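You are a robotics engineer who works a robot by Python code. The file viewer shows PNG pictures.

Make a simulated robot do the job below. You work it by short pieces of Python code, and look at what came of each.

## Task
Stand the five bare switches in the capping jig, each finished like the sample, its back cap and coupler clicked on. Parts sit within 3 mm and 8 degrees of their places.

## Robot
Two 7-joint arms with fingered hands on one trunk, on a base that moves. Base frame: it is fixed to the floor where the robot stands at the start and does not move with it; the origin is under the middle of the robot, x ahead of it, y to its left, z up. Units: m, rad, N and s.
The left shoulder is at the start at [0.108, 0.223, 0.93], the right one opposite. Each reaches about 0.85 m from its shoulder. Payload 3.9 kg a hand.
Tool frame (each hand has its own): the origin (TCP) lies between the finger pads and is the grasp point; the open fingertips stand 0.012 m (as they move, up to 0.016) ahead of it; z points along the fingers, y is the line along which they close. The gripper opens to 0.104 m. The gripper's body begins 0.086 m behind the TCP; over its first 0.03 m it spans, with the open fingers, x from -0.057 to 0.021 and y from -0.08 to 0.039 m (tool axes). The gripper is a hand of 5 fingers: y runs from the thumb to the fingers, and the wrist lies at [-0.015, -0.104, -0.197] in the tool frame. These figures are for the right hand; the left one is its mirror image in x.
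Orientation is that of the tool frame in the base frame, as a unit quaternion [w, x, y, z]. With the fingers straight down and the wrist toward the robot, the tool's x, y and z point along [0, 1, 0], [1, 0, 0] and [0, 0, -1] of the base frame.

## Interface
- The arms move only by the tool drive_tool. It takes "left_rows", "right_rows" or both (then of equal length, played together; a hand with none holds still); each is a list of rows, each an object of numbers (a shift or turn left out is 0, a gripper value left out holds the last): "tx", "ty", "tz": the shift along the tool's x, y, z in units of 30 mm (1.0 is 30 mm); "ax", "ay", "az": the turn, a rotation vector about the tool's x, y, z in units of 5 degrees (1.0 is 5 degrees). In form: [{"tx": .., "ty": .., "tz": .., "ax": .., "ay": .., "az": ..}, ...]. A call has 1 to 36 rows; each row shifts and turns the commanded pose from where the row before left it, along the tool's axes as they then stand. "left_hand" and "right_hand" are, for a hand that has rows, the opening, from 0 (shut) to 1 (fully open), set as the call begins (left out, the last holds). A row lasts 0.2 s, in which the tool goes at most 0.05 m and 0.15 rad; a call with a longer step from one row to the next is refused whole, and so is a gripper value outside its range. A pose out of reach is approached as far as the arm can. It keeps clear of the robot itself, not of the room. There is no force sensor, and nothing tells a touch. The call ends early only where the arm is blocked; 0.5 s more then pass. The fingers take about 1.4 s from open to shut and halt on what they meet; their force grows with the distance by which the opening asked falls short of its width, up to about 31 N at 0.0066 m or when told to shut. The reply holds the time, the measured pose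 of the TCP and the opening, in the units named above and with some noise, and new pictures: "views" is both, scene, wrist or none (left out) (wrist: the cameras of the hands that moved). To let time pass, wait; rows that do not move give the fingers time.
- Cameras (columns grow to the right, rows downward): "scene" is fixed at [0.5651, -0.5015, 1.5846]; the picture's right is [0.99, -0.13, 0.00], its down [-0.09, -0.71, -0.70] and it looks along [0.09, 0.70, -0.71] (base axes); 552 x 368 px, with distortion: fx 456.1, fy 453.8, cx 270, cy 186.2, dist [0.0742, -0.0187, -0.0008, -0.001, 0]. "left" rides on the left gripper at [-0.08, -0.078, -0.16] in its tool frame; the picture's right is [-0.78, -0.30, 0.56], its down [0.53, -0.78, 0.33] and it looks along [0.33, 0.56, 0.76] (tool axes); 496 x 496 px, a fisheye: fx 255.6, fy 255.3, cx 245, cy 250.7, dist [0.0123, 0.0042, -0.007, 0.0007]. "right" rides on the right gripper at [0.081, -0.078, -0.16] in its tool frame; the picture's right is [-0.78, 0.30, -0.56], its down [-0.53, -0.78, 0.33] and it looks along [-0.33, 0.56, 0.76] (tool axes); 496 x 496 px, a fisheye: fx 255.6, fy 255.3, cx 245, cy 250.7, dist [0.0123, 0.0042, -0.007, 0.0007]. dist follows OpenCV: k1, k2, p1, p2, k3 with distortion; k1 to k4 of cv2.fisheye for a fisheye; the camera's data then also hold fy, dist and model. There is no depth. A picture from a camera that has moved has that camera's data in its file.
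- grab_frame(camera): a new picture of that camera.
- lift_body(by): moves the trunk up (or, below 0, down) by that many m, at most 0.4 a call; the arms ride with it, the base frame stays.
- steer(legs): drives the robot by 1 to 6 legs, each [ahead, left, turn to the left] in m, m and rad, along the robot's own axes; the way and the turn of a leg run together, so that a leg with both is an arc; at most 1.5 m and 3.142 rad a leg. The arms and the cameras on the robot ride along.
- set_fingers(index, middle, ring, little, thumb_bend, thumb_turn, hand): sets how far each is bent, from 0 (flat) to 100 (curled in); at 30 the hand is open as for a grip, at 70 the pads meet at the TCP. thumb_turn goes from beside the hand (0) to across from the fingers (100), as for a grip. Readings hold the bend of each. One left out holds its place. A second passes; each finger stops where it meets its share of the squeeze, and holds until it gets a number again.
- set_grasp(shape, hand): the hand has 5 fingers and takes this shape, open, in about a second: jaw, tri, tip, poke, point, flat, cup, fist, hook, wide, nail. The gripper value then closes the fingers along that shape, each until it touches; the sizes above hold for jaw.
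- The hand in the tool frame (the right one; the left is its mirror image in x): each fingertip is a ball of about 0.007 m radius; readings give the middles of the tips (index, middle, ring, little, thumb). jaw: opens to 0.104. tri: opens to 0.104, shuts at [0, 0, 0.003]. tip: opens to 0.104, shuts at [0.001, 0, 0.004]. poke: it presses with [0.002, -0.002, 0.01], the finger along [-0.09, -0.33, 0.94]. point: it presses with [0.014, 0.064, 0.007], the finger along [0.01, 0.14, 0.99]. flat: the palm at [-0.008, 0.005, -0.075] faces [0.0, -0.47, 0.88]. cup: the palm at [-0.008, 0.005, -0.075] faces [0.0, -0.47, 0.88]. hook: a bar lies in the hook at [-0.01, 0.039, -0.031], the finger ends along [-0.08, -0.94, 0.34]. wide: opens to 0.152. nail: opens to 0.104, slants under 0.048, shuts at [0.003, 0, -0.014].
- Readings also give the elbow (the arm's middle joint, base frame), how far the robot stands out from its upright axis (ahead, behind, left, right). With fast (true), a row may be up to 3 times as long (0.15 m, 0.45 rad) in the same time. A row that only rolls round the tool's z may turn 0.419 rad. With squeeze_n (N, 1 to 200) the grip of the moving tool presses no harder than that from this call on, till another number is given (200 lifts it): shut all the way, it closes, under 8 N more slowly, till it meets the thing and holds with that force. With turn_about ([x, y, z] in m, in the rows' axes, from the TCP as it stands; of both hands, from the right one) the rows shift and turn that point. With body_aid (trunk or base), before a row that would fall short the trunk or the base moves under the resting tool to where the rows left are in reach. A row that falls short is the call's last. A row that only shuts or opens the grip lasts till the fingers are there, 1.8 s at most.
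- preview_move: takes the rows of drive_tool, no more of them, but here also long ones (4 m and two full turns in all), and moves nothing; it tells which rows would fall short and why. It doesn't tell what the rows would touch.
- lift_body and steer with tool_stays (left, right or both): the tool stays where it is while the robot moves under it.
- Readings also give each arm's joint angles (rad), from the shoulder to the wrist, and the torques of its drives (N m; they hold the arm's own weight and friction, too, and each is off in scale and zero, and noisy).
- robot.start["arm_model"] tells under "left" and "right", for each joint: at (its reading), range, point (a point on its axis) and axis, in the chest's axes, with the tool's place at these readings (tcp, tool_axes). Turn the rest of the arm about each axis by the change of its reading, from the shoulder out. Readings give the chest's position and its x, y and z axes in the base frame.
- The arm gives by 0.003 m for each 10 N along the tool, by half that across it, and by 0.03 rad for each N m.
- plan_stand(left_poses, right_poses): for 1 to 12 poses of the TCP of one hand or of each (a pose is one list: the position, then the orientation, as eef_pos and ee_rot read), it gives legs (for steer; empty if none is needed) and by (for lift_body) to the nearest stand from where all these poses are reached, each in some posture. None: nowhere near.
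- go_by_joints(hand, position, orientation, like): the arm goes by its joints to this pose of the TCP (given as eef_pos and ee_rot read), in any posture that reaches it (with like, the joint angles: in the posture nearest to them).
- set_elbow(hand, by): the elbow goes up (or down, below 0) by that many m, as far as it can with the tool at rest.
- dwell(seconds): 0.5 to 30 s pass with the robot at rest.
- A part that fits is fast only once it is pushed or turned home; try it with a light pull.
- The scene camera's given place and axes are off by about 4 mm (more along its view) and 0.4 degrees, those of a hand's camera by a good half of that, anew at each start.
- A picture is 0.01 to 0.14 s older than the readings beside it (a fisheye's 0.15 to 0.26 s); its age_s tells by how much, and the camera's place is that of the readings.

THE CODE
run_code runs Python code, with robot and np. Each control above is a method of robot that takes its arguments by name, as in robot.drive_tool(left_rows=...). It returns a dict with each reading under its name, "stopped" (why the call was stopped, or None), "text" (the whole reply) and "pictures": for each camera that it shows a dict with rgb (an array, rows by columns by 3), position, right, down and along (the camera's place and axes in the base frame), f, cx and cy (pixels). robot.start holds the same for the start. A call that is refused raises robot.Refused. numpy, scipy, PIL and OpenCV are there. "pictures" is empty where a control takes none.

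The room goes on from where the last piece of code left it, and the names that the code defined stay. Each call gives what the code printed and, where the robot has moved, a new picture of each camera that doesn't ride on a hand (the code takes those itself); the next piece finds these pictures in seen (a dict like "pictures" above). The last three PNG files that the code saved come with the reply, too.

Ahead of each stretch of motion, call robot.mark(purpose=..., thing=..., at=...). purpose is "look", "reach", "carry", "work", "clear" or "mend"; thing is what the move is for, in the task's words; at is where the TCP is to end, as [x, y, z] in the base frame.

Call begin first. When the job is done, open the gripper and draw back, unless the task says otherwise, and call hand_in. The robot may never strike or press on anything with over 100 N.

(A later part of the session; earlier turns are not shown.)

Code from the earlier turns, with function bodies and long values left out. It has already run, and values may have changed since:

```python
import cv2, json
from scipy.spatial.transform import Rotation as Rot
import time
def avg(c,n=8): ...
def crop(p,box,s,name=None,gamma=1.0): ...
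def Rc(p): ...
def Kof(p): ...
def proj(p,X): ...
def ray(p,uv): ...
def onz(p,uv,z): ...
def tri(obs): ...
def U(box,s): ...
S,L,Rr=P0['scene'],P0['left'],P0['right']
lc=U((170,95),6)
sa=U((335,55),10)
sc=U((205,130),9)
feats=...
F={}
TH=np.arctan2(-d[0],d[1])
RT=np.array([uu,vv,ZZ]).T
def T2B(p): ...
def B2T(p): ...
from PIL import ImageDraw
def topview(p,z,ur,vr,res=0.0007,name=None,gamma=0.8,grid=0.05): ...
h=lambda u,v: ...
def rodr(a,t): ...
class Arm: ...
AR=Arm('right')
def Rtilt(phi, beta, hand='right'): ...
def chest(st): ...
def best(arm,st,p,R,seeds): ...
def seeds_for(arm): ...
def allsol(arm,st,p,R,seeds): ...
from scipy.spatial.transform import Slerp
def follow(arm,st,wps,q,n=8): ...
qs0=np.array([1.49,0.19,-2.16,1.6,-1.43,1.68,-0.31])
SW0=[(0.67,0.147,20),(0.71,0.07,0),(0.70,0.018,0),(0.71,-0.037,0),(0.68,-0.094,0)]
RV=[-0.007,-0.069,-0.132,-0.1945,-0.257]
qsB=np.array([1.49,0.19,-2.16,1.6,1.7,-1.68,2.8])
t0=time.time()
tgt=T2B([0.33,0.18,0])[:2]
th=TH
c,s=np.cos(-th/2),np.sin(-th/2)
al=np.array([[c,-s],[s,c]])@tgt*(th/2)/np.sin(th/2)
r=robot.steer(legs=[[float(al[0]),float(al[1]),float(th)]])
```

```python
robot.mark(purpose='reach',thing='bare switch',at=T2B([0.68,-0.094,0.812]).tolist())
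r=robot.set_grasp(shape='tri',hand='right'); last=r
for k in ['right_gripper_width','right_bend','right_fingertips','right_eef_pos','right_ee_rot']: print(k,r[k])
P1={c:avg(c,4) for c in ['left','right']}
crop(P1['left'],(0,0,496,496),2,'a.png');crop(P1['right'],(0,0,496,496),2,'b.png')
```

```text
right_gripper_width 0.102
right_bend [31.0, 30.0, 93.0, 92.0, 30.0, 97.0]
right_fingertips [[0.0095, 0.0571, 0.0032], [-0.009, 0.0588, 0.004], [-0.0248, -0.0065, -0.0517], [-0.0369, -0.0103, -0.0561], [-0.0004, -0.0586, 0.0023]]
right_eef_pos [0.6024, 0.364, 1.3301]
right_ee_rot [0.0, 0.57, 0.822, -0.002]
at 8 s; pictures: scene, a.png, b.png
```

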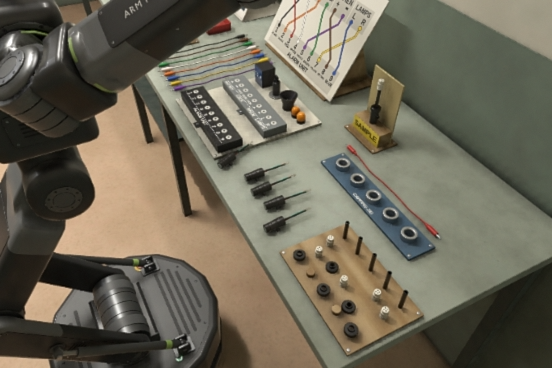

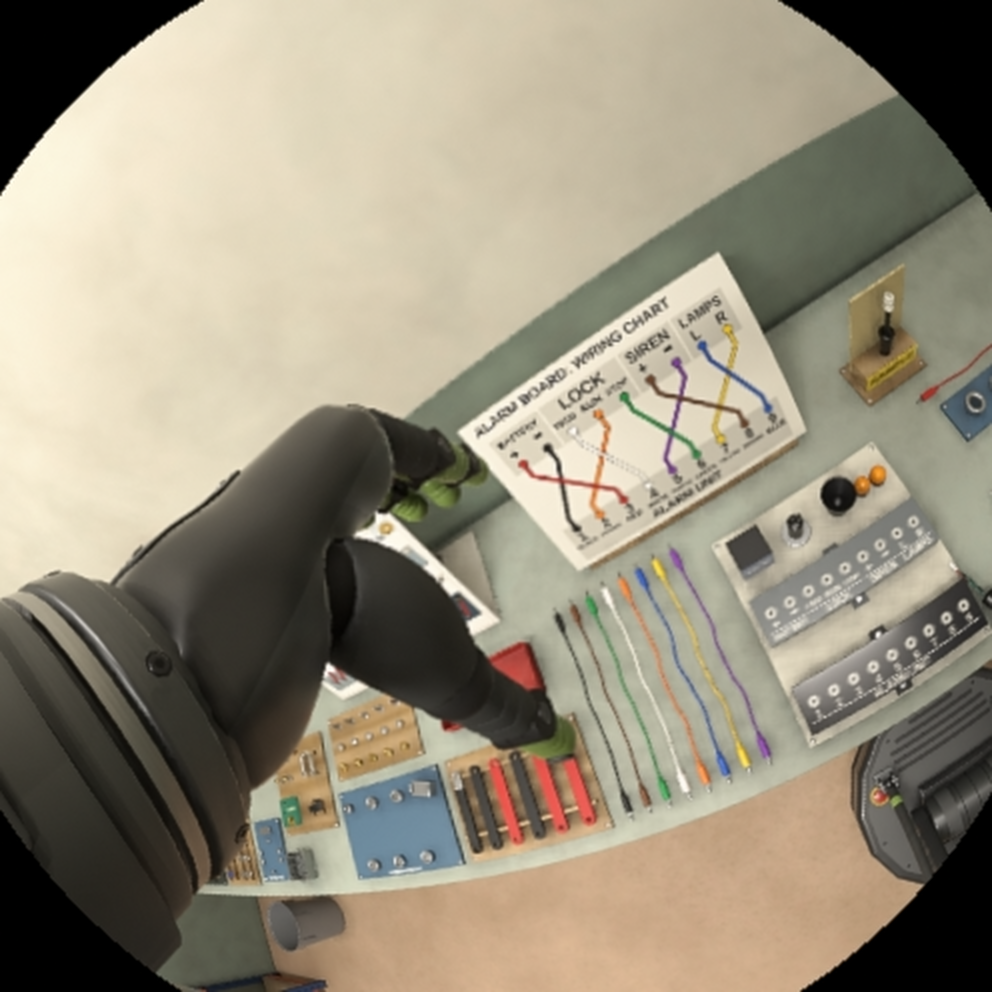

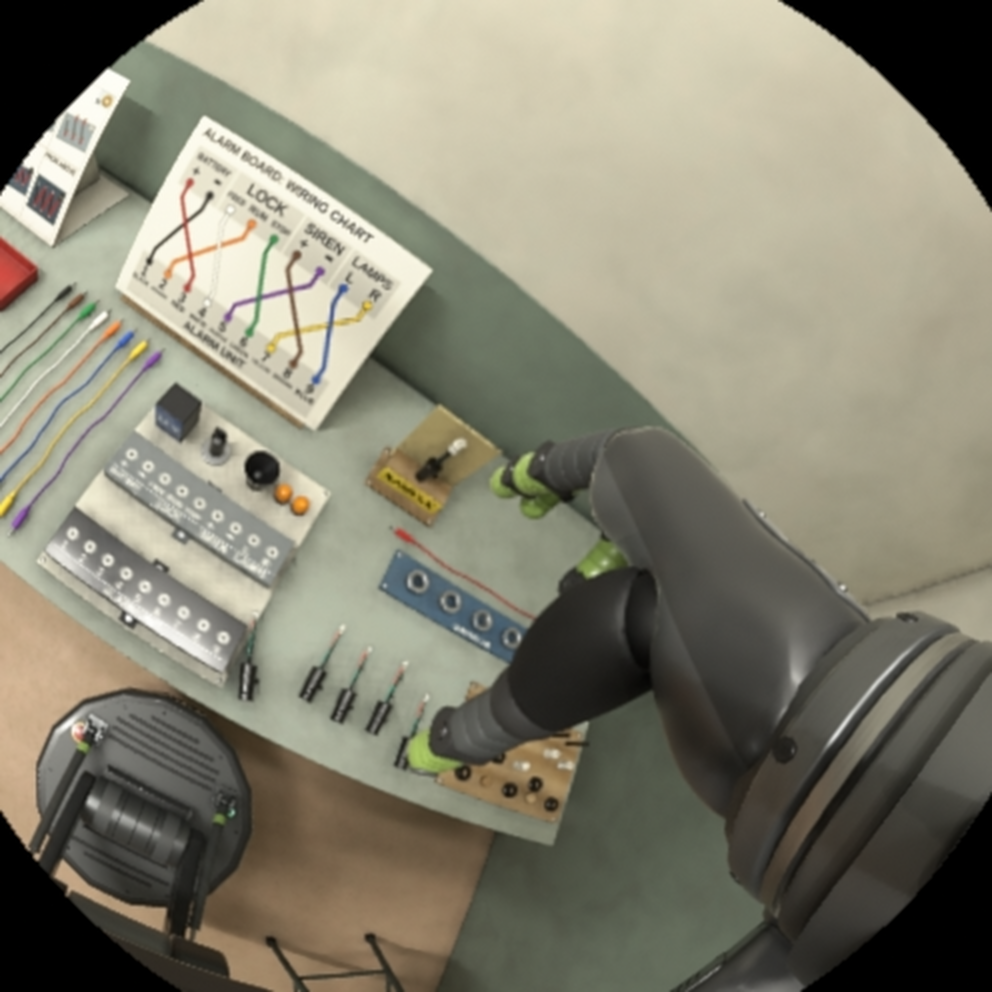

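```python
def q2R(q): q=np.array(q,float); return Rot.from_quat([q[1],q[2],q[3],q[0]]).as_matrix()
def R2q(R): x,y,z,w=Rot.from_matrix(R).as_quat(); return [float(w),float(x),float(y),float(z)]
def pose(h='right',r=None):
    r=r or last; return B2T(r[h+'_eef_pos']), RT.T@q2R(r[h+'_ee_rot'])
def stance(r=None):
    r=r or last; C=np.array(r['chest axes']).T; u,_,vt=np.linalg.svd(C); return B2T(r['chest position']),RT.T@(u@vt)
def dense(p0,R0,wps,blend=0.02):
    # polyline in (position, rotation) with rounded corners
    P=[np.array(p0,float)]+[np.array(w[0],float) for w in wps]; Rs=[R0]+[w[1] for w in wps]
    Ls=[max(np.linalg.norm(P[i+1]-P[i]),0.2*Rot.from_matrix(Rs[i].T@Rs[i+1]).magnitude(),1e-6) for i in range(len(wps))]
    s=np.r_[0,np.cumsum(Ls)]; n=max(int(s[-1]/0.0005),40); t=np.linspace(0,s[-1],n)
    X=np.array([np.interp(t,s,[p[k] for p in P]) for k in range(3)]).T
    Q=Slerp(s,Rot.from_matrix(Rs))(t).as_quat()
    for i in range(1,n):
        if Q[i]@Q[i-1]<0: Q[i]*=-1
    if len(wps)>1 and blend>0:
        A=np.c_[X,Q];B=A.copy();w=int(blend/(s[-1]/n))
        for i in range(n):
            k=min(w,i,n-1-i); B[i]=A[i-k:i+k+1].mean(0)
        X,Q=B[:,:3],B[:,3:]
    return X,Rot.from_quat(Q)
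def mkrows(p0,R0,wps,v=0.04,w=0.135,blend=0.02,ease=True,vend=None,nmin=1):
    X,Q=dense(p0,R0,wps,blend)
    dl=np.linalg.norm(np.diff(X,axis=0),axis=1); da=(Q[:-1].inv()*Q[1:]).magnitude()
    sl=np.r_[0,np.cumsum(dl)]; vv_=np.full(len(dl),v)
    if vend: vv_=np.minimum(v,vend+0.5*np.maximum(sl[-1]-sl[1:]-vend,0))
    c=np.r_[0,np.cumsum(np.maximum(np.maximum(dl/vv_,da/w),1e-9))]; tot=c[-1]
    if ease and tot>2:
        n=int(np.ceil(tot+1)); wts=np.ones(n); wts[0]=wts[-1]=0.5
    else:
        n=max(int(np.ceil(tot)),nmin,1); wts=np.ones(n)
    f=np.r_[0,np.cumsum(wts)]/wts.sum()*tot
    idx=np.interp(f,c,np.arange(len(c)))
    Xs=np.array([np.interp(idx,np.arange(len(c)),X[:,k]) for k in range(3)]).T
    Rs=Slerp(np.arange(len(c)),Q)(idx).as_matrix()
    rows=[]
    for i in range(n):
        t=Rs[i].T@(Xs[i+1]-Xs[i])/0.03; a=Rot.from_matrix(Rs[i].T@Rs[i+1]).as_rotvec()/np.radians(5)
        rows.append(dict(zip(['tx','ty','tz','ax','ay','az'],[round(float(x),5) for x in np.r_[t,a]])))
    return rows
def prev(wps,h='right',**k):
    rows=mkrows(*pose(h),wps,**k); r=robot.preview_move(**{h+'_rows':rows}); print(len(rows),r['text']); return r
def show(h='right'):
    p,R=pose(h); print(h,'t',last['t'],'stopped',last['stopped'],'p',p,'w',last[h+'_gripper_width'],'q',last[h+'_joint angles'])
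def go(wps,h='right',hand=None,sq=None,hold=0,views=None,start=None,**k):
    global last
    rows=mkrows(*(start or pose(h)),wps,**k)+[{'tx':0.0}]*hold
    a={h+'_rows':rows}
    if hand is not None: a[h+'_hand']=float(hand)
    if sq is not None: a['squeeze_n']=sq
    last=robot.drive_tool(**a); show(h)
    p,R=pose(h); print('   rows',len(rows),'err mm',((p-np.array(wps[-1][0]))*1000).round(1),'deg',np.degrees(Rot.from_matrix(R@wps[-1][1].T).as_rotvec()).round(2))
    return last
def mark(pu,th,p): robot.mark(purpose=pu,thing=th,at=[float(x) for x in T2B(p)])
def ikfollow(arm,h,wps,q=None,n=10):
    c,C=stance(); p0,R0=pose(h); q=np.array(last[h+'_joint angles']) if q is None else q
    W=[(p0,R0)]+list(wps)
    for (p0,R0),(p1,R1) in zip(W[:-1],W[1:]):
        sl=Slerp([0,1],Rot.from_matrix([R0,R1])); ms=[]
        for t in np.linspace(0,1,n+1)[1:]:
            p=np.array(p0)*(1-t)+np.array(p1)*t
            q,e=arm.ik(C.T@(p-c),C.T@sl(t).as_matrix(),q,16,0.3); ms.append(round(float(arm.margin(q)),2) if e<1e-3 else -1)
        print(ms,q.round(2))
    return q
print(pose(),stance())
W=[((0.68,-0.094,0.88),Rtilt(0,-25))]
prev(W); ikfollow(AR,'right',W)
prev(W+[((0.68,-0.094,0.812),Rtilt(0,-25)),((0.68,-0.094,0.87),Rtilt(0,-25)),((0.905,-0.257,0.89),Rtilt(-35,65)),((0.905,-0.257,0.845),Rtilt(-35,65))],v=0.05,w=0.15)
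```

```text
(array([0.6905, 0.1363, 1.3301]), array([[-0.0095,  0.9999, -0.0033],
       [ 1.    ,  0.0095, -0.0023],
       [-0.0023, -0.0033, -1.    ]])) (array([0.2985, 0.1827, 1.2198]), array([[ 0.9998, -0.013 ,  0.0141],
       [ 0.0129,  0.9999,  0.0012],
       [-0.0141, -0.001 ,  0.9999]]))
14 every row is in reach
right fingertips at the last pose, as now bent (base frame): [[0.698, 0.092, 0.874], [0.683, 0.085, 0.881], [0.669, 0.15, 0.939], [0.659, 0.15, 0.947], [0.651, 0.199, 0.879]]
[0.2, 0.26, 0.29, 0.31, 0.32, 0.33, 0.33, 0.31, 0.3, 0.3] [ 1.71  0.57 -2.26  1.72 -1.51  1.7  -0.61]
26 every row is in reach
right fingertips at the last pose, as now bent (base frame): [[0.931, 0.01, 0.853], [0.924, 0.011, 0.836], [0.885, 0.09, 0.846], [0.878, 0.095, 0.836], [0.956, 0.125, 0.845]]
at 8 s; pictures: scene
```

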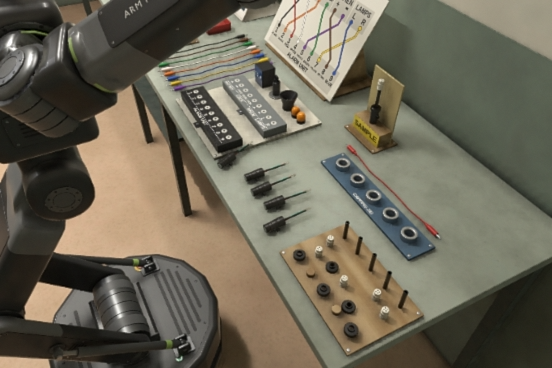

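```python
mark('reach','bare switch',(0.68,-0.094,0.812))
go([((0.68,-0.094,0.875),Rtilt(0,-25))],hand=0.42)
print(last['right_fingertips'],last['right_bend'])
P2={c:avg(c,6) for c in ['right']}
crop(P2['right'],(0,0,496,496),2,'a.png',0.8)
c=proj(P2['right'],T2B([0.70,-0.07,0.812]))[0];print(c)
crop(P2['right'],(c[0]-90,c[1]-90,c[0]+90,c[1]+90),6,'b.png',0.6)
```

```text
right t 11.1 stopped None p [ 0.6809 -0.0941  0.8738] w 0.0433 q [1.738, 0.543, -2.321, 1.726, -1.484, 1.648, -0.606]
   rows 14 err mm [ 0.9 -0.1 -1.2] deg [ 0.05 -0.15  0.05]
[[0.0094, 0.0289, 0.0046], [-0.0091, 0.0289, 0.0037], [-0.0251, -0.0066, -0.054], [-0.0357, -0.0087, -0.0622], [-0.0001, -0.0304, 0.0026]] [53.0, 53.0, 95.0, 96.0, 54.0, 100.0]
[157.482  306.3138]
at 11 s; pictures: scene, a.png, b.png
```

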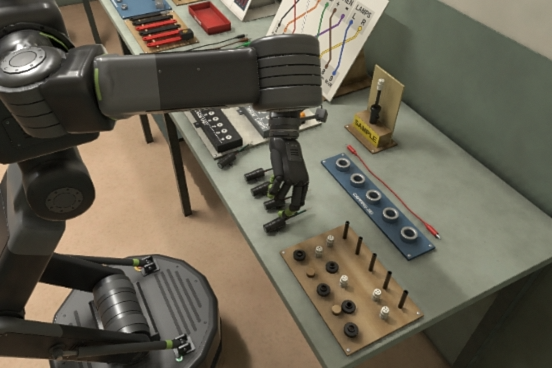

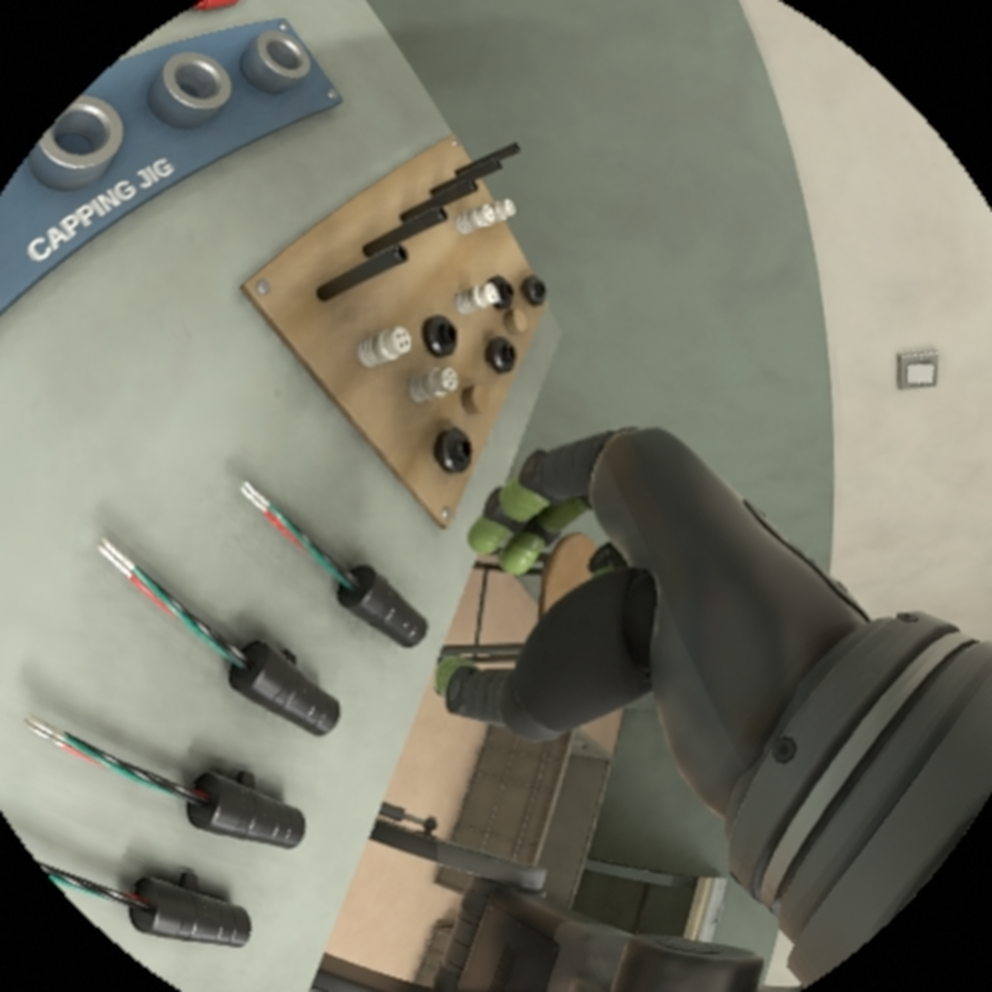

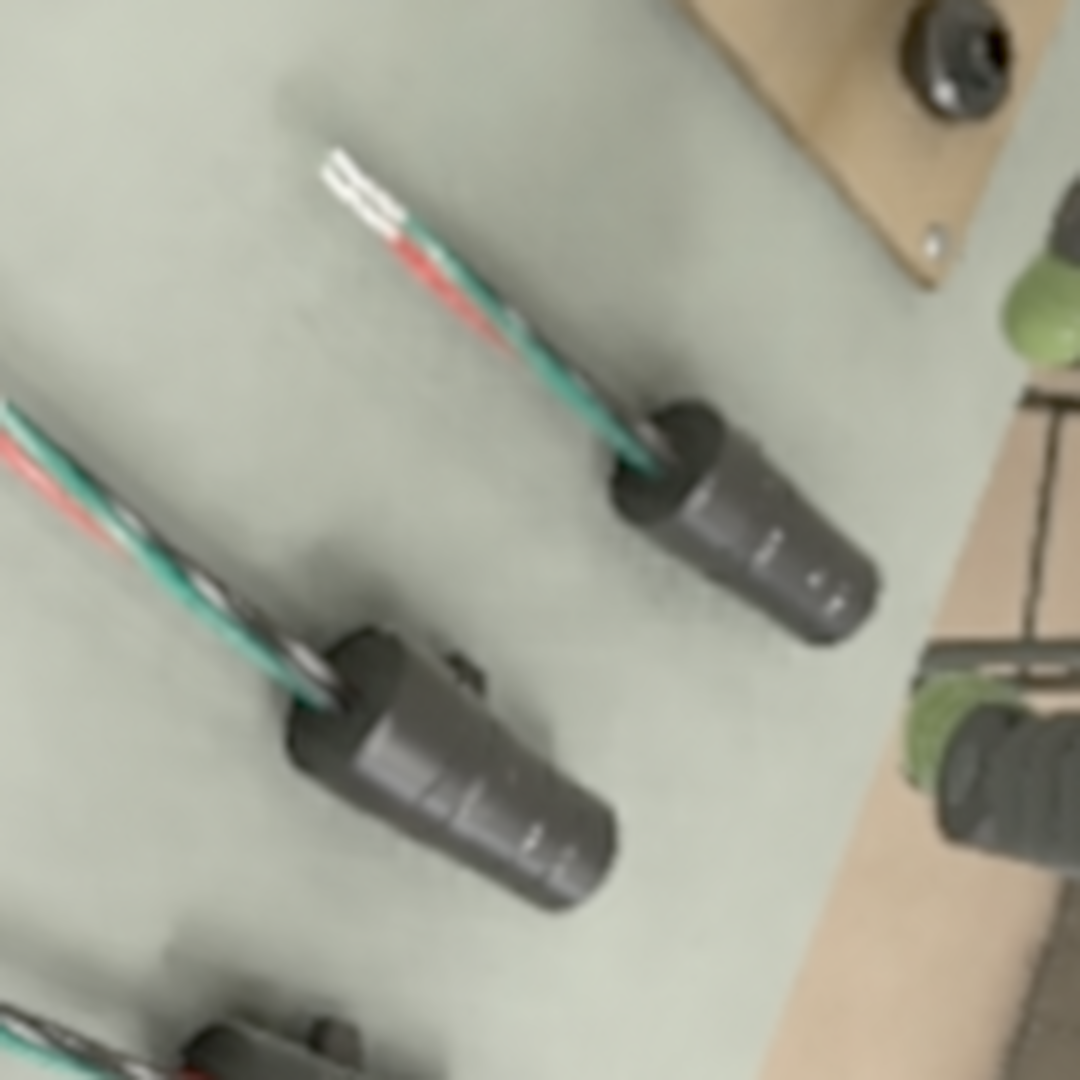

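```python
p=avg('right',16); P2['right']=p
crop(p,(150,105,280,245),8,'a.png',0.7)
crop(p,(0,0,180,140),6,'b.png',0.8)
crop(p,(0,225,225,485),4,'c.png',0.6)
```

```text
at 11 s; pictures: a.png, b.png, c.png
```

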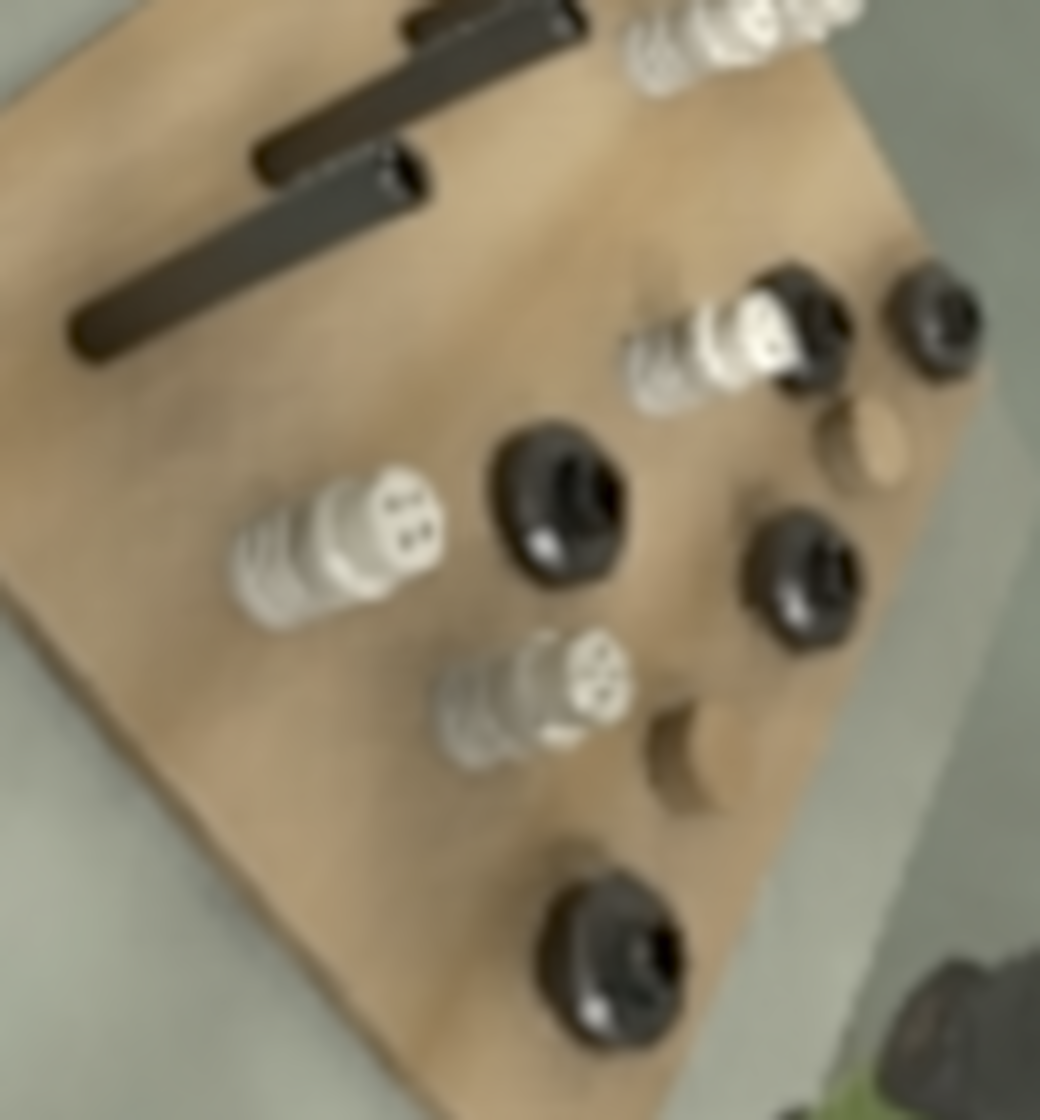

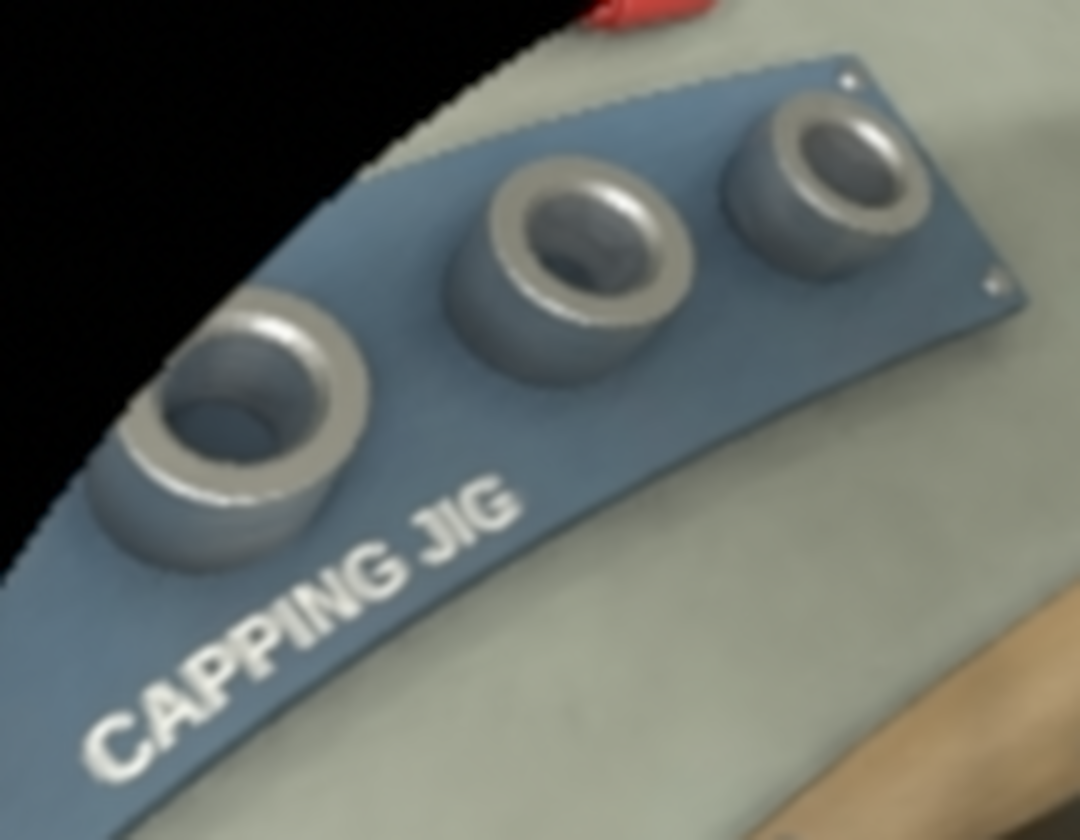

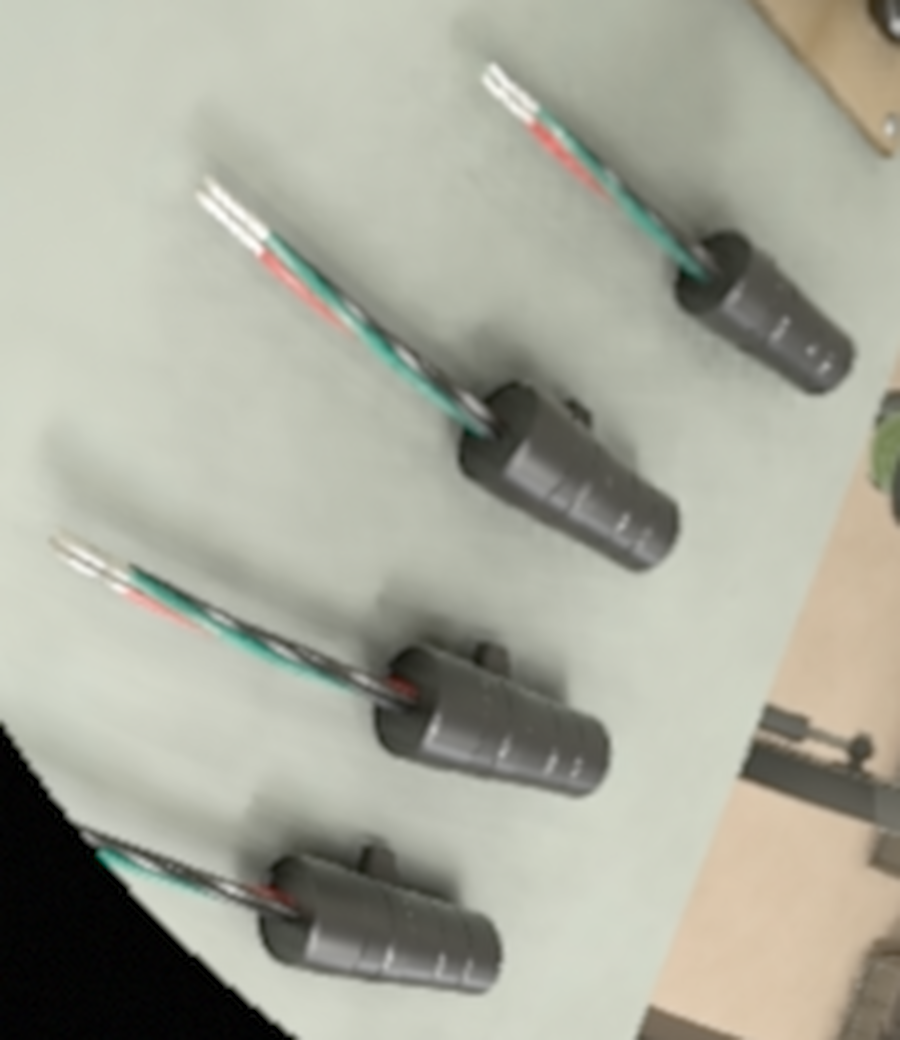

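```python
def projT(p,X): return proj(p,np.atleast_2d(np.array(X,float))@RT.T)
def ov(p,box,s,pts=(),lines=(),name=None,gamma=0.7,lab=None):
    box=[int(max(0,b)) for b in box]
    im=crop(p,box,s,None,gamma); dr=ImageDraw.Draw(im)
    f=lambda q:((q[0]-box[0]+0.5)*s-0.5,(q[1]-box[1]+0.5)*s-0.5)
    for i,q in enumerate(pts):
        x,y=f(q); dr.ellipse([x-1.5,y-1.5,x+1.5,y+1.5],fill='red')
        if lab: dr.text((x+4,y+2),str(lab[i]),fill='blue')
    for l in lines: dr.line([f(q) for q in l],fill='cyan')
    if name: im.save(name)
    return im
def sphere(p,c,r):
    d=c-B2T(p['position']); D=np.linalg.norm(d); d/=D; a=np.cross(d,[0.3,0.2,1]);a/=np.linalg.norm(a);b=np.cross(d,a);t=np.linspace(0,2*np.pi,41)
    return projT(p,c+r*(np.outer(np.cos(t),a)+np.outer(np.sin(t),b)))
pp,RR=pose()
tips=[pp+RR@np.array(t) for t in last['right_fingertips']]
ov(p,(205,230,305,365),7,lines=[sphere(p,t,0.007) for t in tips],name='a.png')
pr=P1['right']; ov(pr,(100,220,320,420),5,pts=[proj(pr,F[k])[0] for k in F],name='b.png')
ov(S,(310,140,450,270),8,name='c.png')
```

```text
at 11 s; pictures: a.png, b.png, c.png
```

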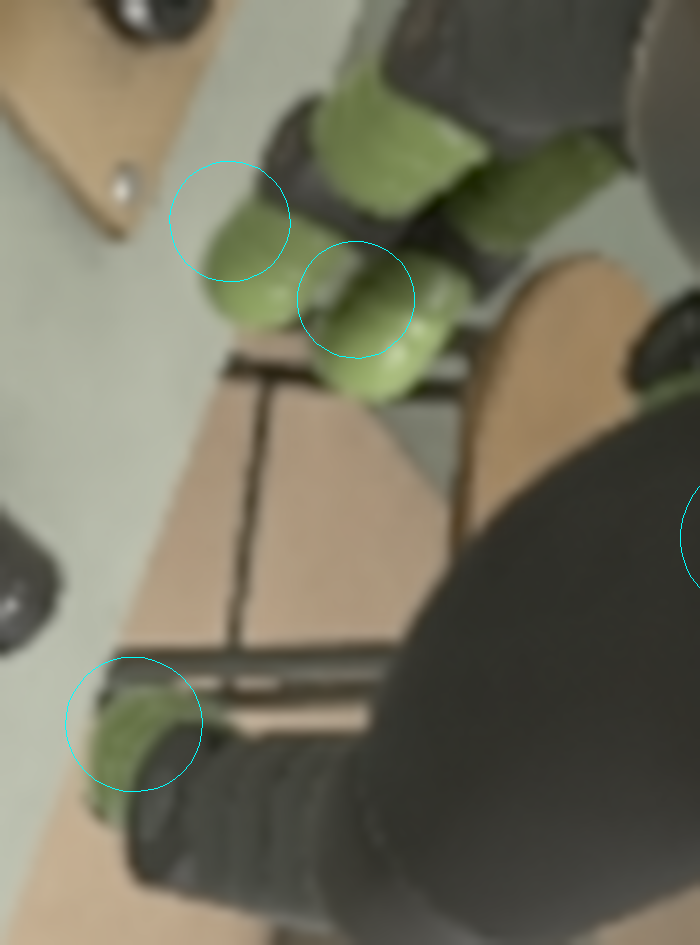

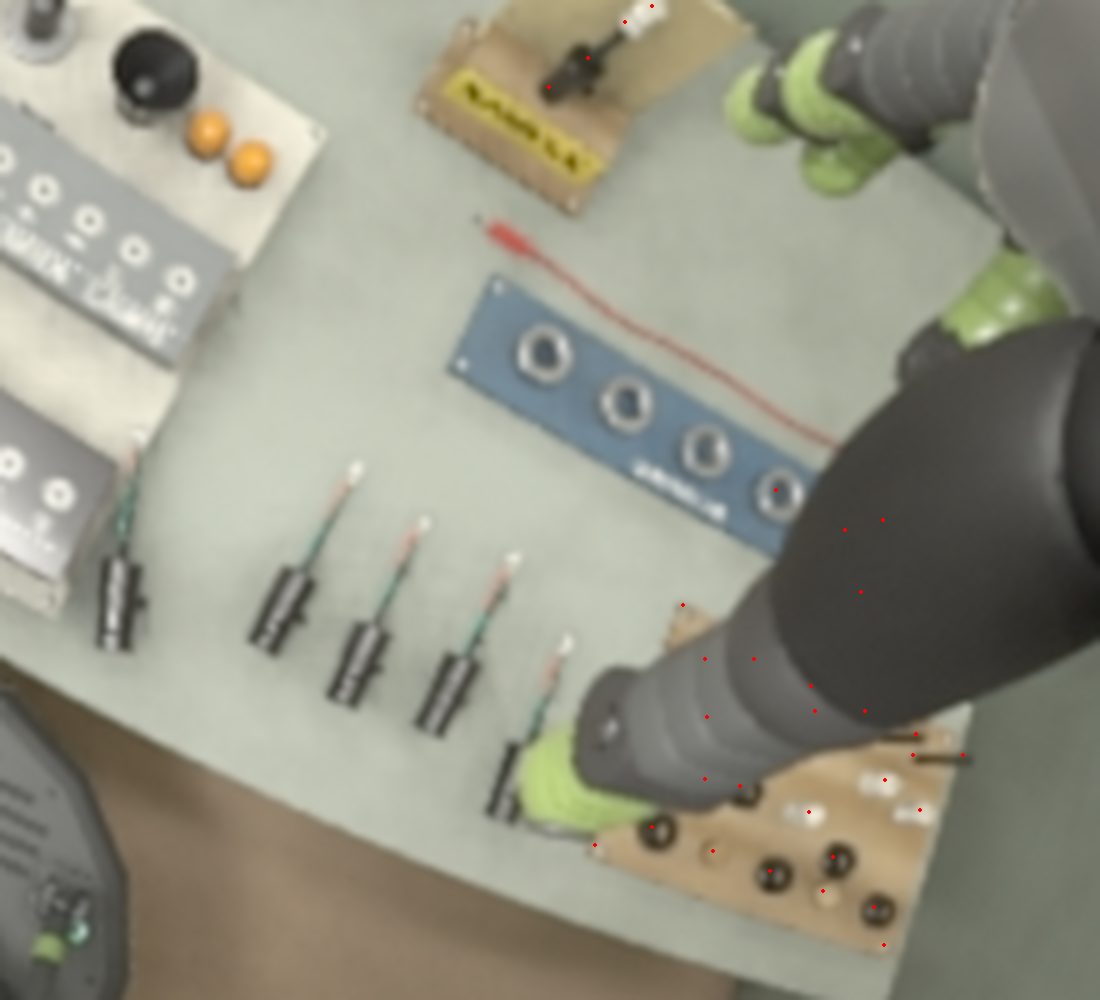

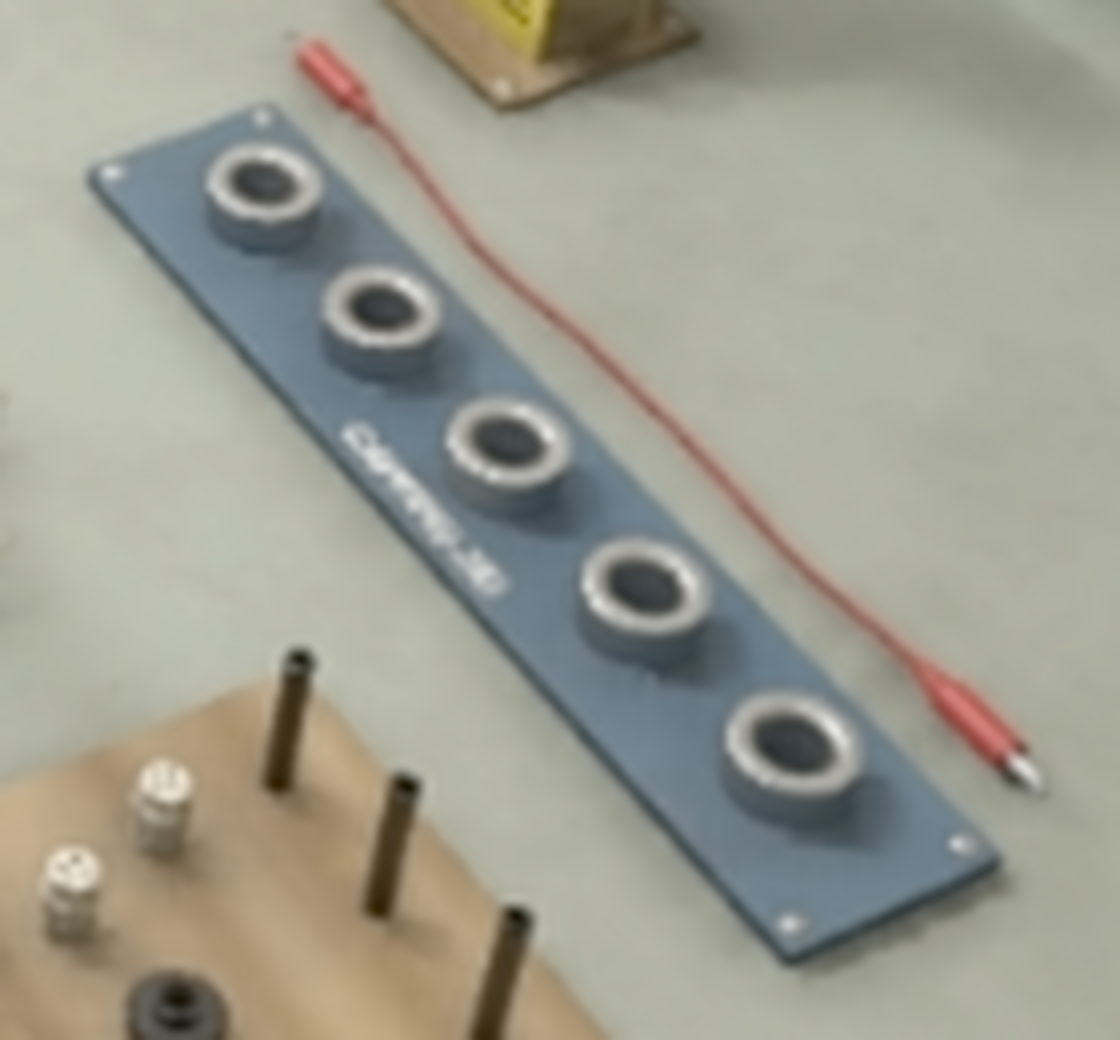

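```python
from scipy.optimize import least_squares
V={'S':('scene',S),'L0':('left',L),'R0':('right',Rr),'L1':('left',P1['left']),'R1':('right',P1['right']),'R2':('right',P2['right'])}
OBS=[]
nm={id(S):'S',id(L):'L0',id(Rr):'R0'}
for k,o in feats.items():
    if k.startswith('smp') or k.startswith('cap'): continue
    for p_,uv in o: OBS.append((k,nm[id(p_)],uv,0.35))
def add(view,f,d,sig=0.35):
    for k,q in d.items(): OBS.append((k,view,f(*q),sig))
add('S',U((310,140),8),{'jigN+':(112,173),'jigF+':(263,118),'ring1':(264,181),'ring2':(381,306),'ring3':(508,441),'smpB':(503,87)})
add('S',sa,{'smpA':(123,714)})
add('L0',lc,{'jigN+':(639,624),'jigF+':(559,571),'ring1':(640,510),'ring2':(732,402),'ring3':(821,297),'smpA':(338,662),'smpB':(490,478)})
add('R1',U((100,220),5),{'jigN+':(462,364),'jigF+':(499,287),'ring1':(545,353),'ring2':(627,403),'ring3':(706,450),'smpB':(573,205),'smpA':(423,107),'trayA':(599,851),'co4':(893,783),'co5':(927,814),'co3':(815,816),'peg2':(716,857),'peg4':(828,896)},0.45)
add('R2',U((0,0),6),{'jigF-':(850,80),'jigN-':(996,284),'ring5':(850,163),'ring4':(591,241),'ring3':(243,395)},0.5)
add('R2',U((0,0),2),{'trayD':(262,287)},0.5)
add('R2',U((205,230),7),{'trayA':(125,186)},0.4)
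add('R2',U((150,105),8),{'co1':(407,518),'co2':(599,675),'co3':(766,331),'sl1top':(405,174),'sl2top':(566,8),'peg4':(880,438)},0.5)
def corr(p,m,e=None):
    q=dict(p); R=Rc(p); x=np.array(m)+(0 if e is None else e)
    q['position']=p['position']+R@x[:3]; R2=R@Rot.from_rotvec(x[3:]).as_matrix()
    q['right'],q['down'],q['along']=R2.T; return q
CAM={c:np.zeros(6) for c in ['scene','left','right']}
def bundle(extra=None,verbose=True):
    global PT,VE
    names=sorted(set(o[0] for o in OBS)); views=list(V); cams=['scene','left','right']
    X0=np.array([tri([(corr(V[o[1]][1],CAM[V[o[1]][0]]),o[2]) for o in OBS if o[0]==n])[0] for n in names])
    by={v:[o for o in OBS if o[1]==v] for v in views}
    I={v:[names.index(o[0]) for o in by[v]] for v in views}
    def res(x):
        m=x[:18].reshape(3,6); e=x[18:18+6*len(views)].reshape(-1,6); X=x[18+6*len(views):].reshape(-1,3); out=[]
        for i,v in enumerate(views):
            if not by[v]: continue
            q=corr(V[v][1],m[cams.index(V[v][0])],e[i])
            out.append(((proj(q,X[I[v]])-np.array([o[2] for o in by[v]]))/np.array([o[3] for o in by[v]])[:,None]).ravel())
        out.append((m/np.array([[.004,.004,.008,.007,.007,.007],[.003]*3+[.005]*3,[.003]*3+[.005]*3])).ravel())
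        out.append((e/np.array([[1e-5]*6 if V[v][0]=='scene' else [.0003]*3+[.0015]*3 for v in views])).ravel())
        if extra: out.append(extra(m))
        return np.concatenate(out)
    x0=np.r_[np.concatenate([CAM[c] for c in cams]),np.zeros(6*len(views)),X0.ravel()]
    s=least_squares(res,x0,x_scale=1e-3,loss='soft_l1',f_scale=2.0)
    m=s.x[:18].reshape(3,6); sd=np.sqrt(np.diag(np.linalg.inv(s.jac.T@s.jac)))[:18].reshape(3,6)
    for i,c in enumerate(cams): CAM[c]=m[i]; print(c,(m[i]*1000).round(1),'+-',(sd[i]*1000).round(1))
    VE=dict(zip(views,s.x[18:18+6*len(views)].reshape(-1,6)))
    PT={n:B2T(X) for n,X in zip(names,s.x[18+6*len(views):].reshape(-1,3))}
    print('rms',np.sqrt(np.mean(s.fun**2)))
    if verbose:
        for v in views: print(v,(VE[v]*1000).round(1))
        for n in names: print(n,PT[n])
bundle()
q=corr(P2['right'],CAM['right'],VE['R2'])
ov(q,(205,230,305,365),7,lines=[sphere(q,t,0.007) for t in tips],name='a.png')
```

```text
scene [ 0.3 -0.3  7.5  3.2  1.1  4. ] +- [2.9 3.  3.7 3.1 3.2 3.4]
left [ 0.9  2.9 -2.5  1.6 -1.7 -1.9] +- [2.1 2.1 1.9 3.  3.2 2.8]
right [-0.6 -2.8 -2.1  1.  -1.7  0.8] +- [2.  1.6 1.6 2.6 2.4 2.1]
rms 0.41085357098805303
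S [ 0. -0.  0.  0.  0.  0.]
L0 [ 0.   0.  -0.   0.1 -0.2 -0.2]
R0 [ 0.   0.  -0.  -0.6  0.5 -0.3]
L1 [-0.  0.  0. -0.  0. -0.]
R1 [-0.1 -0.   0.   0.4 -1.2  0.8]
R2 [ 0.  -0.1 -0.1  0.3  0.4 -0.4]
co1 [ 0.7473 -0.1934  0.83  ]
co2 [ 0.7112 -0.2064  0.8298]
co3 [ 0.7168 -0.2882  0.8299]
co4 [ 0.7552 -0.3417  0.8287]
co5 [ 0.7448 -0.3781  0.8293]
jigF+ [0.9334 0.0319 0.8086]
jigF- [ 0.9311 -0.2934  0.8085]
jigN+ [0.8773 0.0322 0.8088]
jigN- [ 0.8751 -0.2929  0.8083]
peg2 [ 0.6729 -0.2384  0.8148]
peg4 [ 0.6724 -0.33    0.815 ]
ring1 [ 0.9054 -0.0065  0.8235]
ring2 [ 0.9053 -0.0681  0.8228]
ring3 [ 0.9043 -0.1308  0.8234]
ring4 [ 0.9043 -0.1934  0.823 ]
ring5 [ 0.9034 -0.2546  0.8235]
sl1bot [ 0.7859 -0.1933  0.8066]
sl1top [ 0.7853 -0.1932  0.8581]
sl2top [ 0.7856 -0.2395  0.8577]
sl3bot [ 0.785  -0.2856  0.8065]
sl3top [ 0.785  -0.2852  0.8581]
sl4top [ 0.7847 -0.3311  0.8581]
sl5bot [ 0.7838 -0.3778  0.8065]
sl5top [ 0.7841 -0.3773  0.858 ]
smpA [1.0106 0.1251 0.8076]
smpB [1.0122 0.0112 0.8056]
trayA [ 0.6517 -0.1652  0.8058]
trayC [ 0.6495 -0.4017  0.8075]
trayD [ 0.8074 -0.1671  0.8053]
at 11 s; pictures: a.png
```

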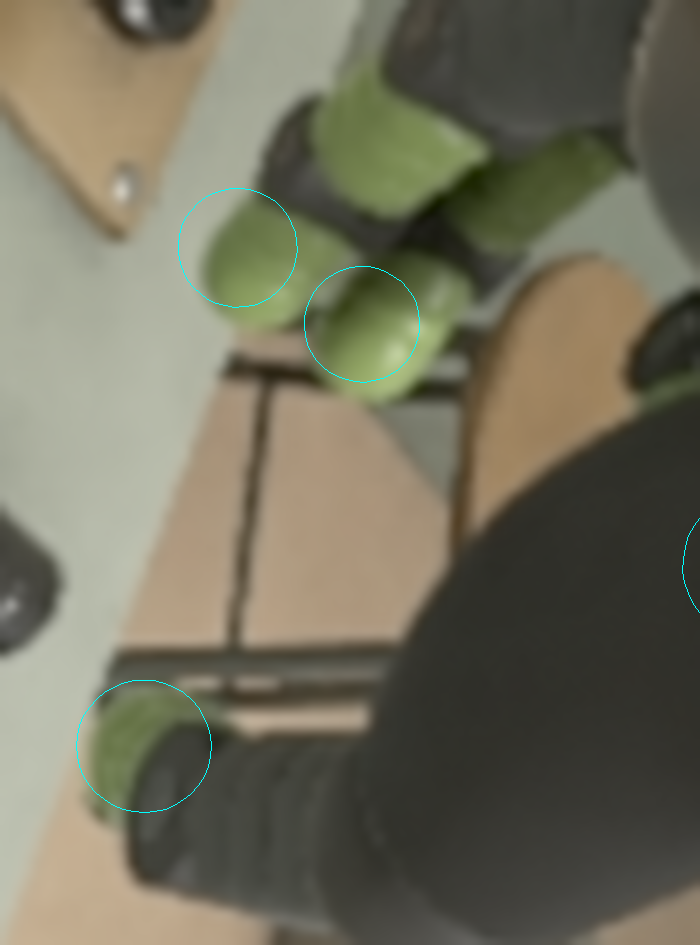

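```python
TIPOBS=[('R2',T2B(tips[0]),U((205,230),7)(260,272)),('R2',T2B(tips[1]),U((205,230),7)(368,345))]
def extra(m):
    return np.concatenate([(proj(corr(V[v][1],m[2 if V[v][0]=='right' else 1]),X)[0]-uv)/1.3 for v,X,uv in TIPOBS])
bundle(extra,False)
print({k:PT[k] for k in ['ring1','ring5','trayA','jigN+','jigN-','sl1bot']})
def cv(v): return corr(V[v][1],CAM[V[v][0]],VE[v])
from scipy.ndimage import map_coordinates, gaussian_filter
def basis(a):
    a=a/np.linalg.norm(a); b=np.cross(a,[0.31,0.52,0.17]); b/=np.linalg.norm(b); return a,b,np.cross(a,b)
def circ(o,a,hh,r,n=48):
    a,b,c=basis(a); t=np.linspace(0,2*np.pi,n+1); return o+a*hh+r*(np.outer(np.cos(t),b)+np.outer(np.sin(t),c))
def outline(p,o,a,prof,n=48):
    # profile list of (h,r); returns outline samples: (index of segment, frac, angle) and image normals
    cs=[projT(p,circ(o,a,hh,r,n)) for hh,r in prof]; A=np.vstack(cs); mn=A.min(0)-3; s=12
    sz=np.ceil((A.max(0)+3-mn)*s).astype(int); M=np.zeros((sz[1],sz[0]),np.uint8)
    for c0,c1 in zip(cs[:-1],cs[1:]):
        cv2.fillConvexPoly(M,cv2.convexHull(np.round((np.vstack([c0,c1])-mn)*s*16).astype(np.int32)),1,cv2.LINE_8,4)
    ct=max(cv2.findContours(M,cv2.RETR_EXTERNAL,cv2.CHAIN_APPROX_NONE)[0],key=len)[:,0,:]/s+mn
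    return ct
def closed(ct): return np.vstack([ct,ct[:1]])
q=cv('R2')
# first guess from end points
for nm_,e0,e1,t_ in [('sw5',[(S,sc(543,890)),(q,U((0,225),4)(825,362))],[(S,sc(706,812)),(q,U((0,225),4)(712,273))],[(q,U((0,225),4)(489,70)),(cv('R1'),U((100,220),5)(569,637))]),
                    ('sw4',[(S,sc(547,682)),(q,U((0,225),4)(648,532))],[(S,sc(704,627)),(q,U((0,225),4)(495,432))],[(q,U((0,225),4)(203,186)),(cv('R1'),U((100,220),5)(516,551))])]:
    f=lambda e:[(cv('S') if a is S else a,b) for a,b in e]
    r_=[tri(f(e)) for e in (e0,e1,t_)]; print(nm_,[(B2T(x[0]),x[1]) for x in r_])
```

```text
scene [ 0.9 -0.4  7.7  2.5  2.4  5.2] +- [2.9 3.  3.6 3.1 3.1 3.4]
left [ 0.3  2.1 -1.7  1.9 -0.8 -1.6] +- [2.  1.8 1.6 3.  3.1 2.7]
right [-2.1 -5.  -2.1 -0.7  0.9  1.1] +- [1.  1.  1.5 2.5 2.1 2.1]
rms 0.44448949357417894
{'ring1': array([ 0.9074, -0.0074,  0.8222]), 'ring5': array([ 0.9046, -0.2559,  0.8226]), 'trayA': array([ 0.653 , -0.1661,  0.8051]), 'jigN+': array([0.8794, 0.0314, 0.8074]), 'jigN-': array([ 0.8762, -0.2942,  0.8076]), 'sl1bot': array([ 0.7872, -0.1944,  0.8058])}
sw5 [(array([ 0.6466, -0.0954,  0.8098]), [array([-0.14, -0.07]), array([-0.11, -0.33])]), (array([ 0.6925, -0.0937,  0.8118]), [array([-0.14, -0.05]), array([-0.11, -0.35])]), (array([ 0.7621, -0.0937,  0.8129]), [array([-0.03,  0.03]), array([0.01, 0.  ])])]
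sw4 [(array([ 0.6784, -0.0364,  0.811 ]), [array([-0.14, -0.1 ]), array([-0.15, -0.43])]), (array([ 0.7227, -0.0384,  0.811 ]), [array([-0.08, -0.04]), array([-0.09, -0.28])]), (array([ 0.7939, -0.0432,  0.8127]), [array([-0.49,  0.24]), array([0.08, 0.1 ])])]
at 11 s; pictures: none, as the robot has not moved
```

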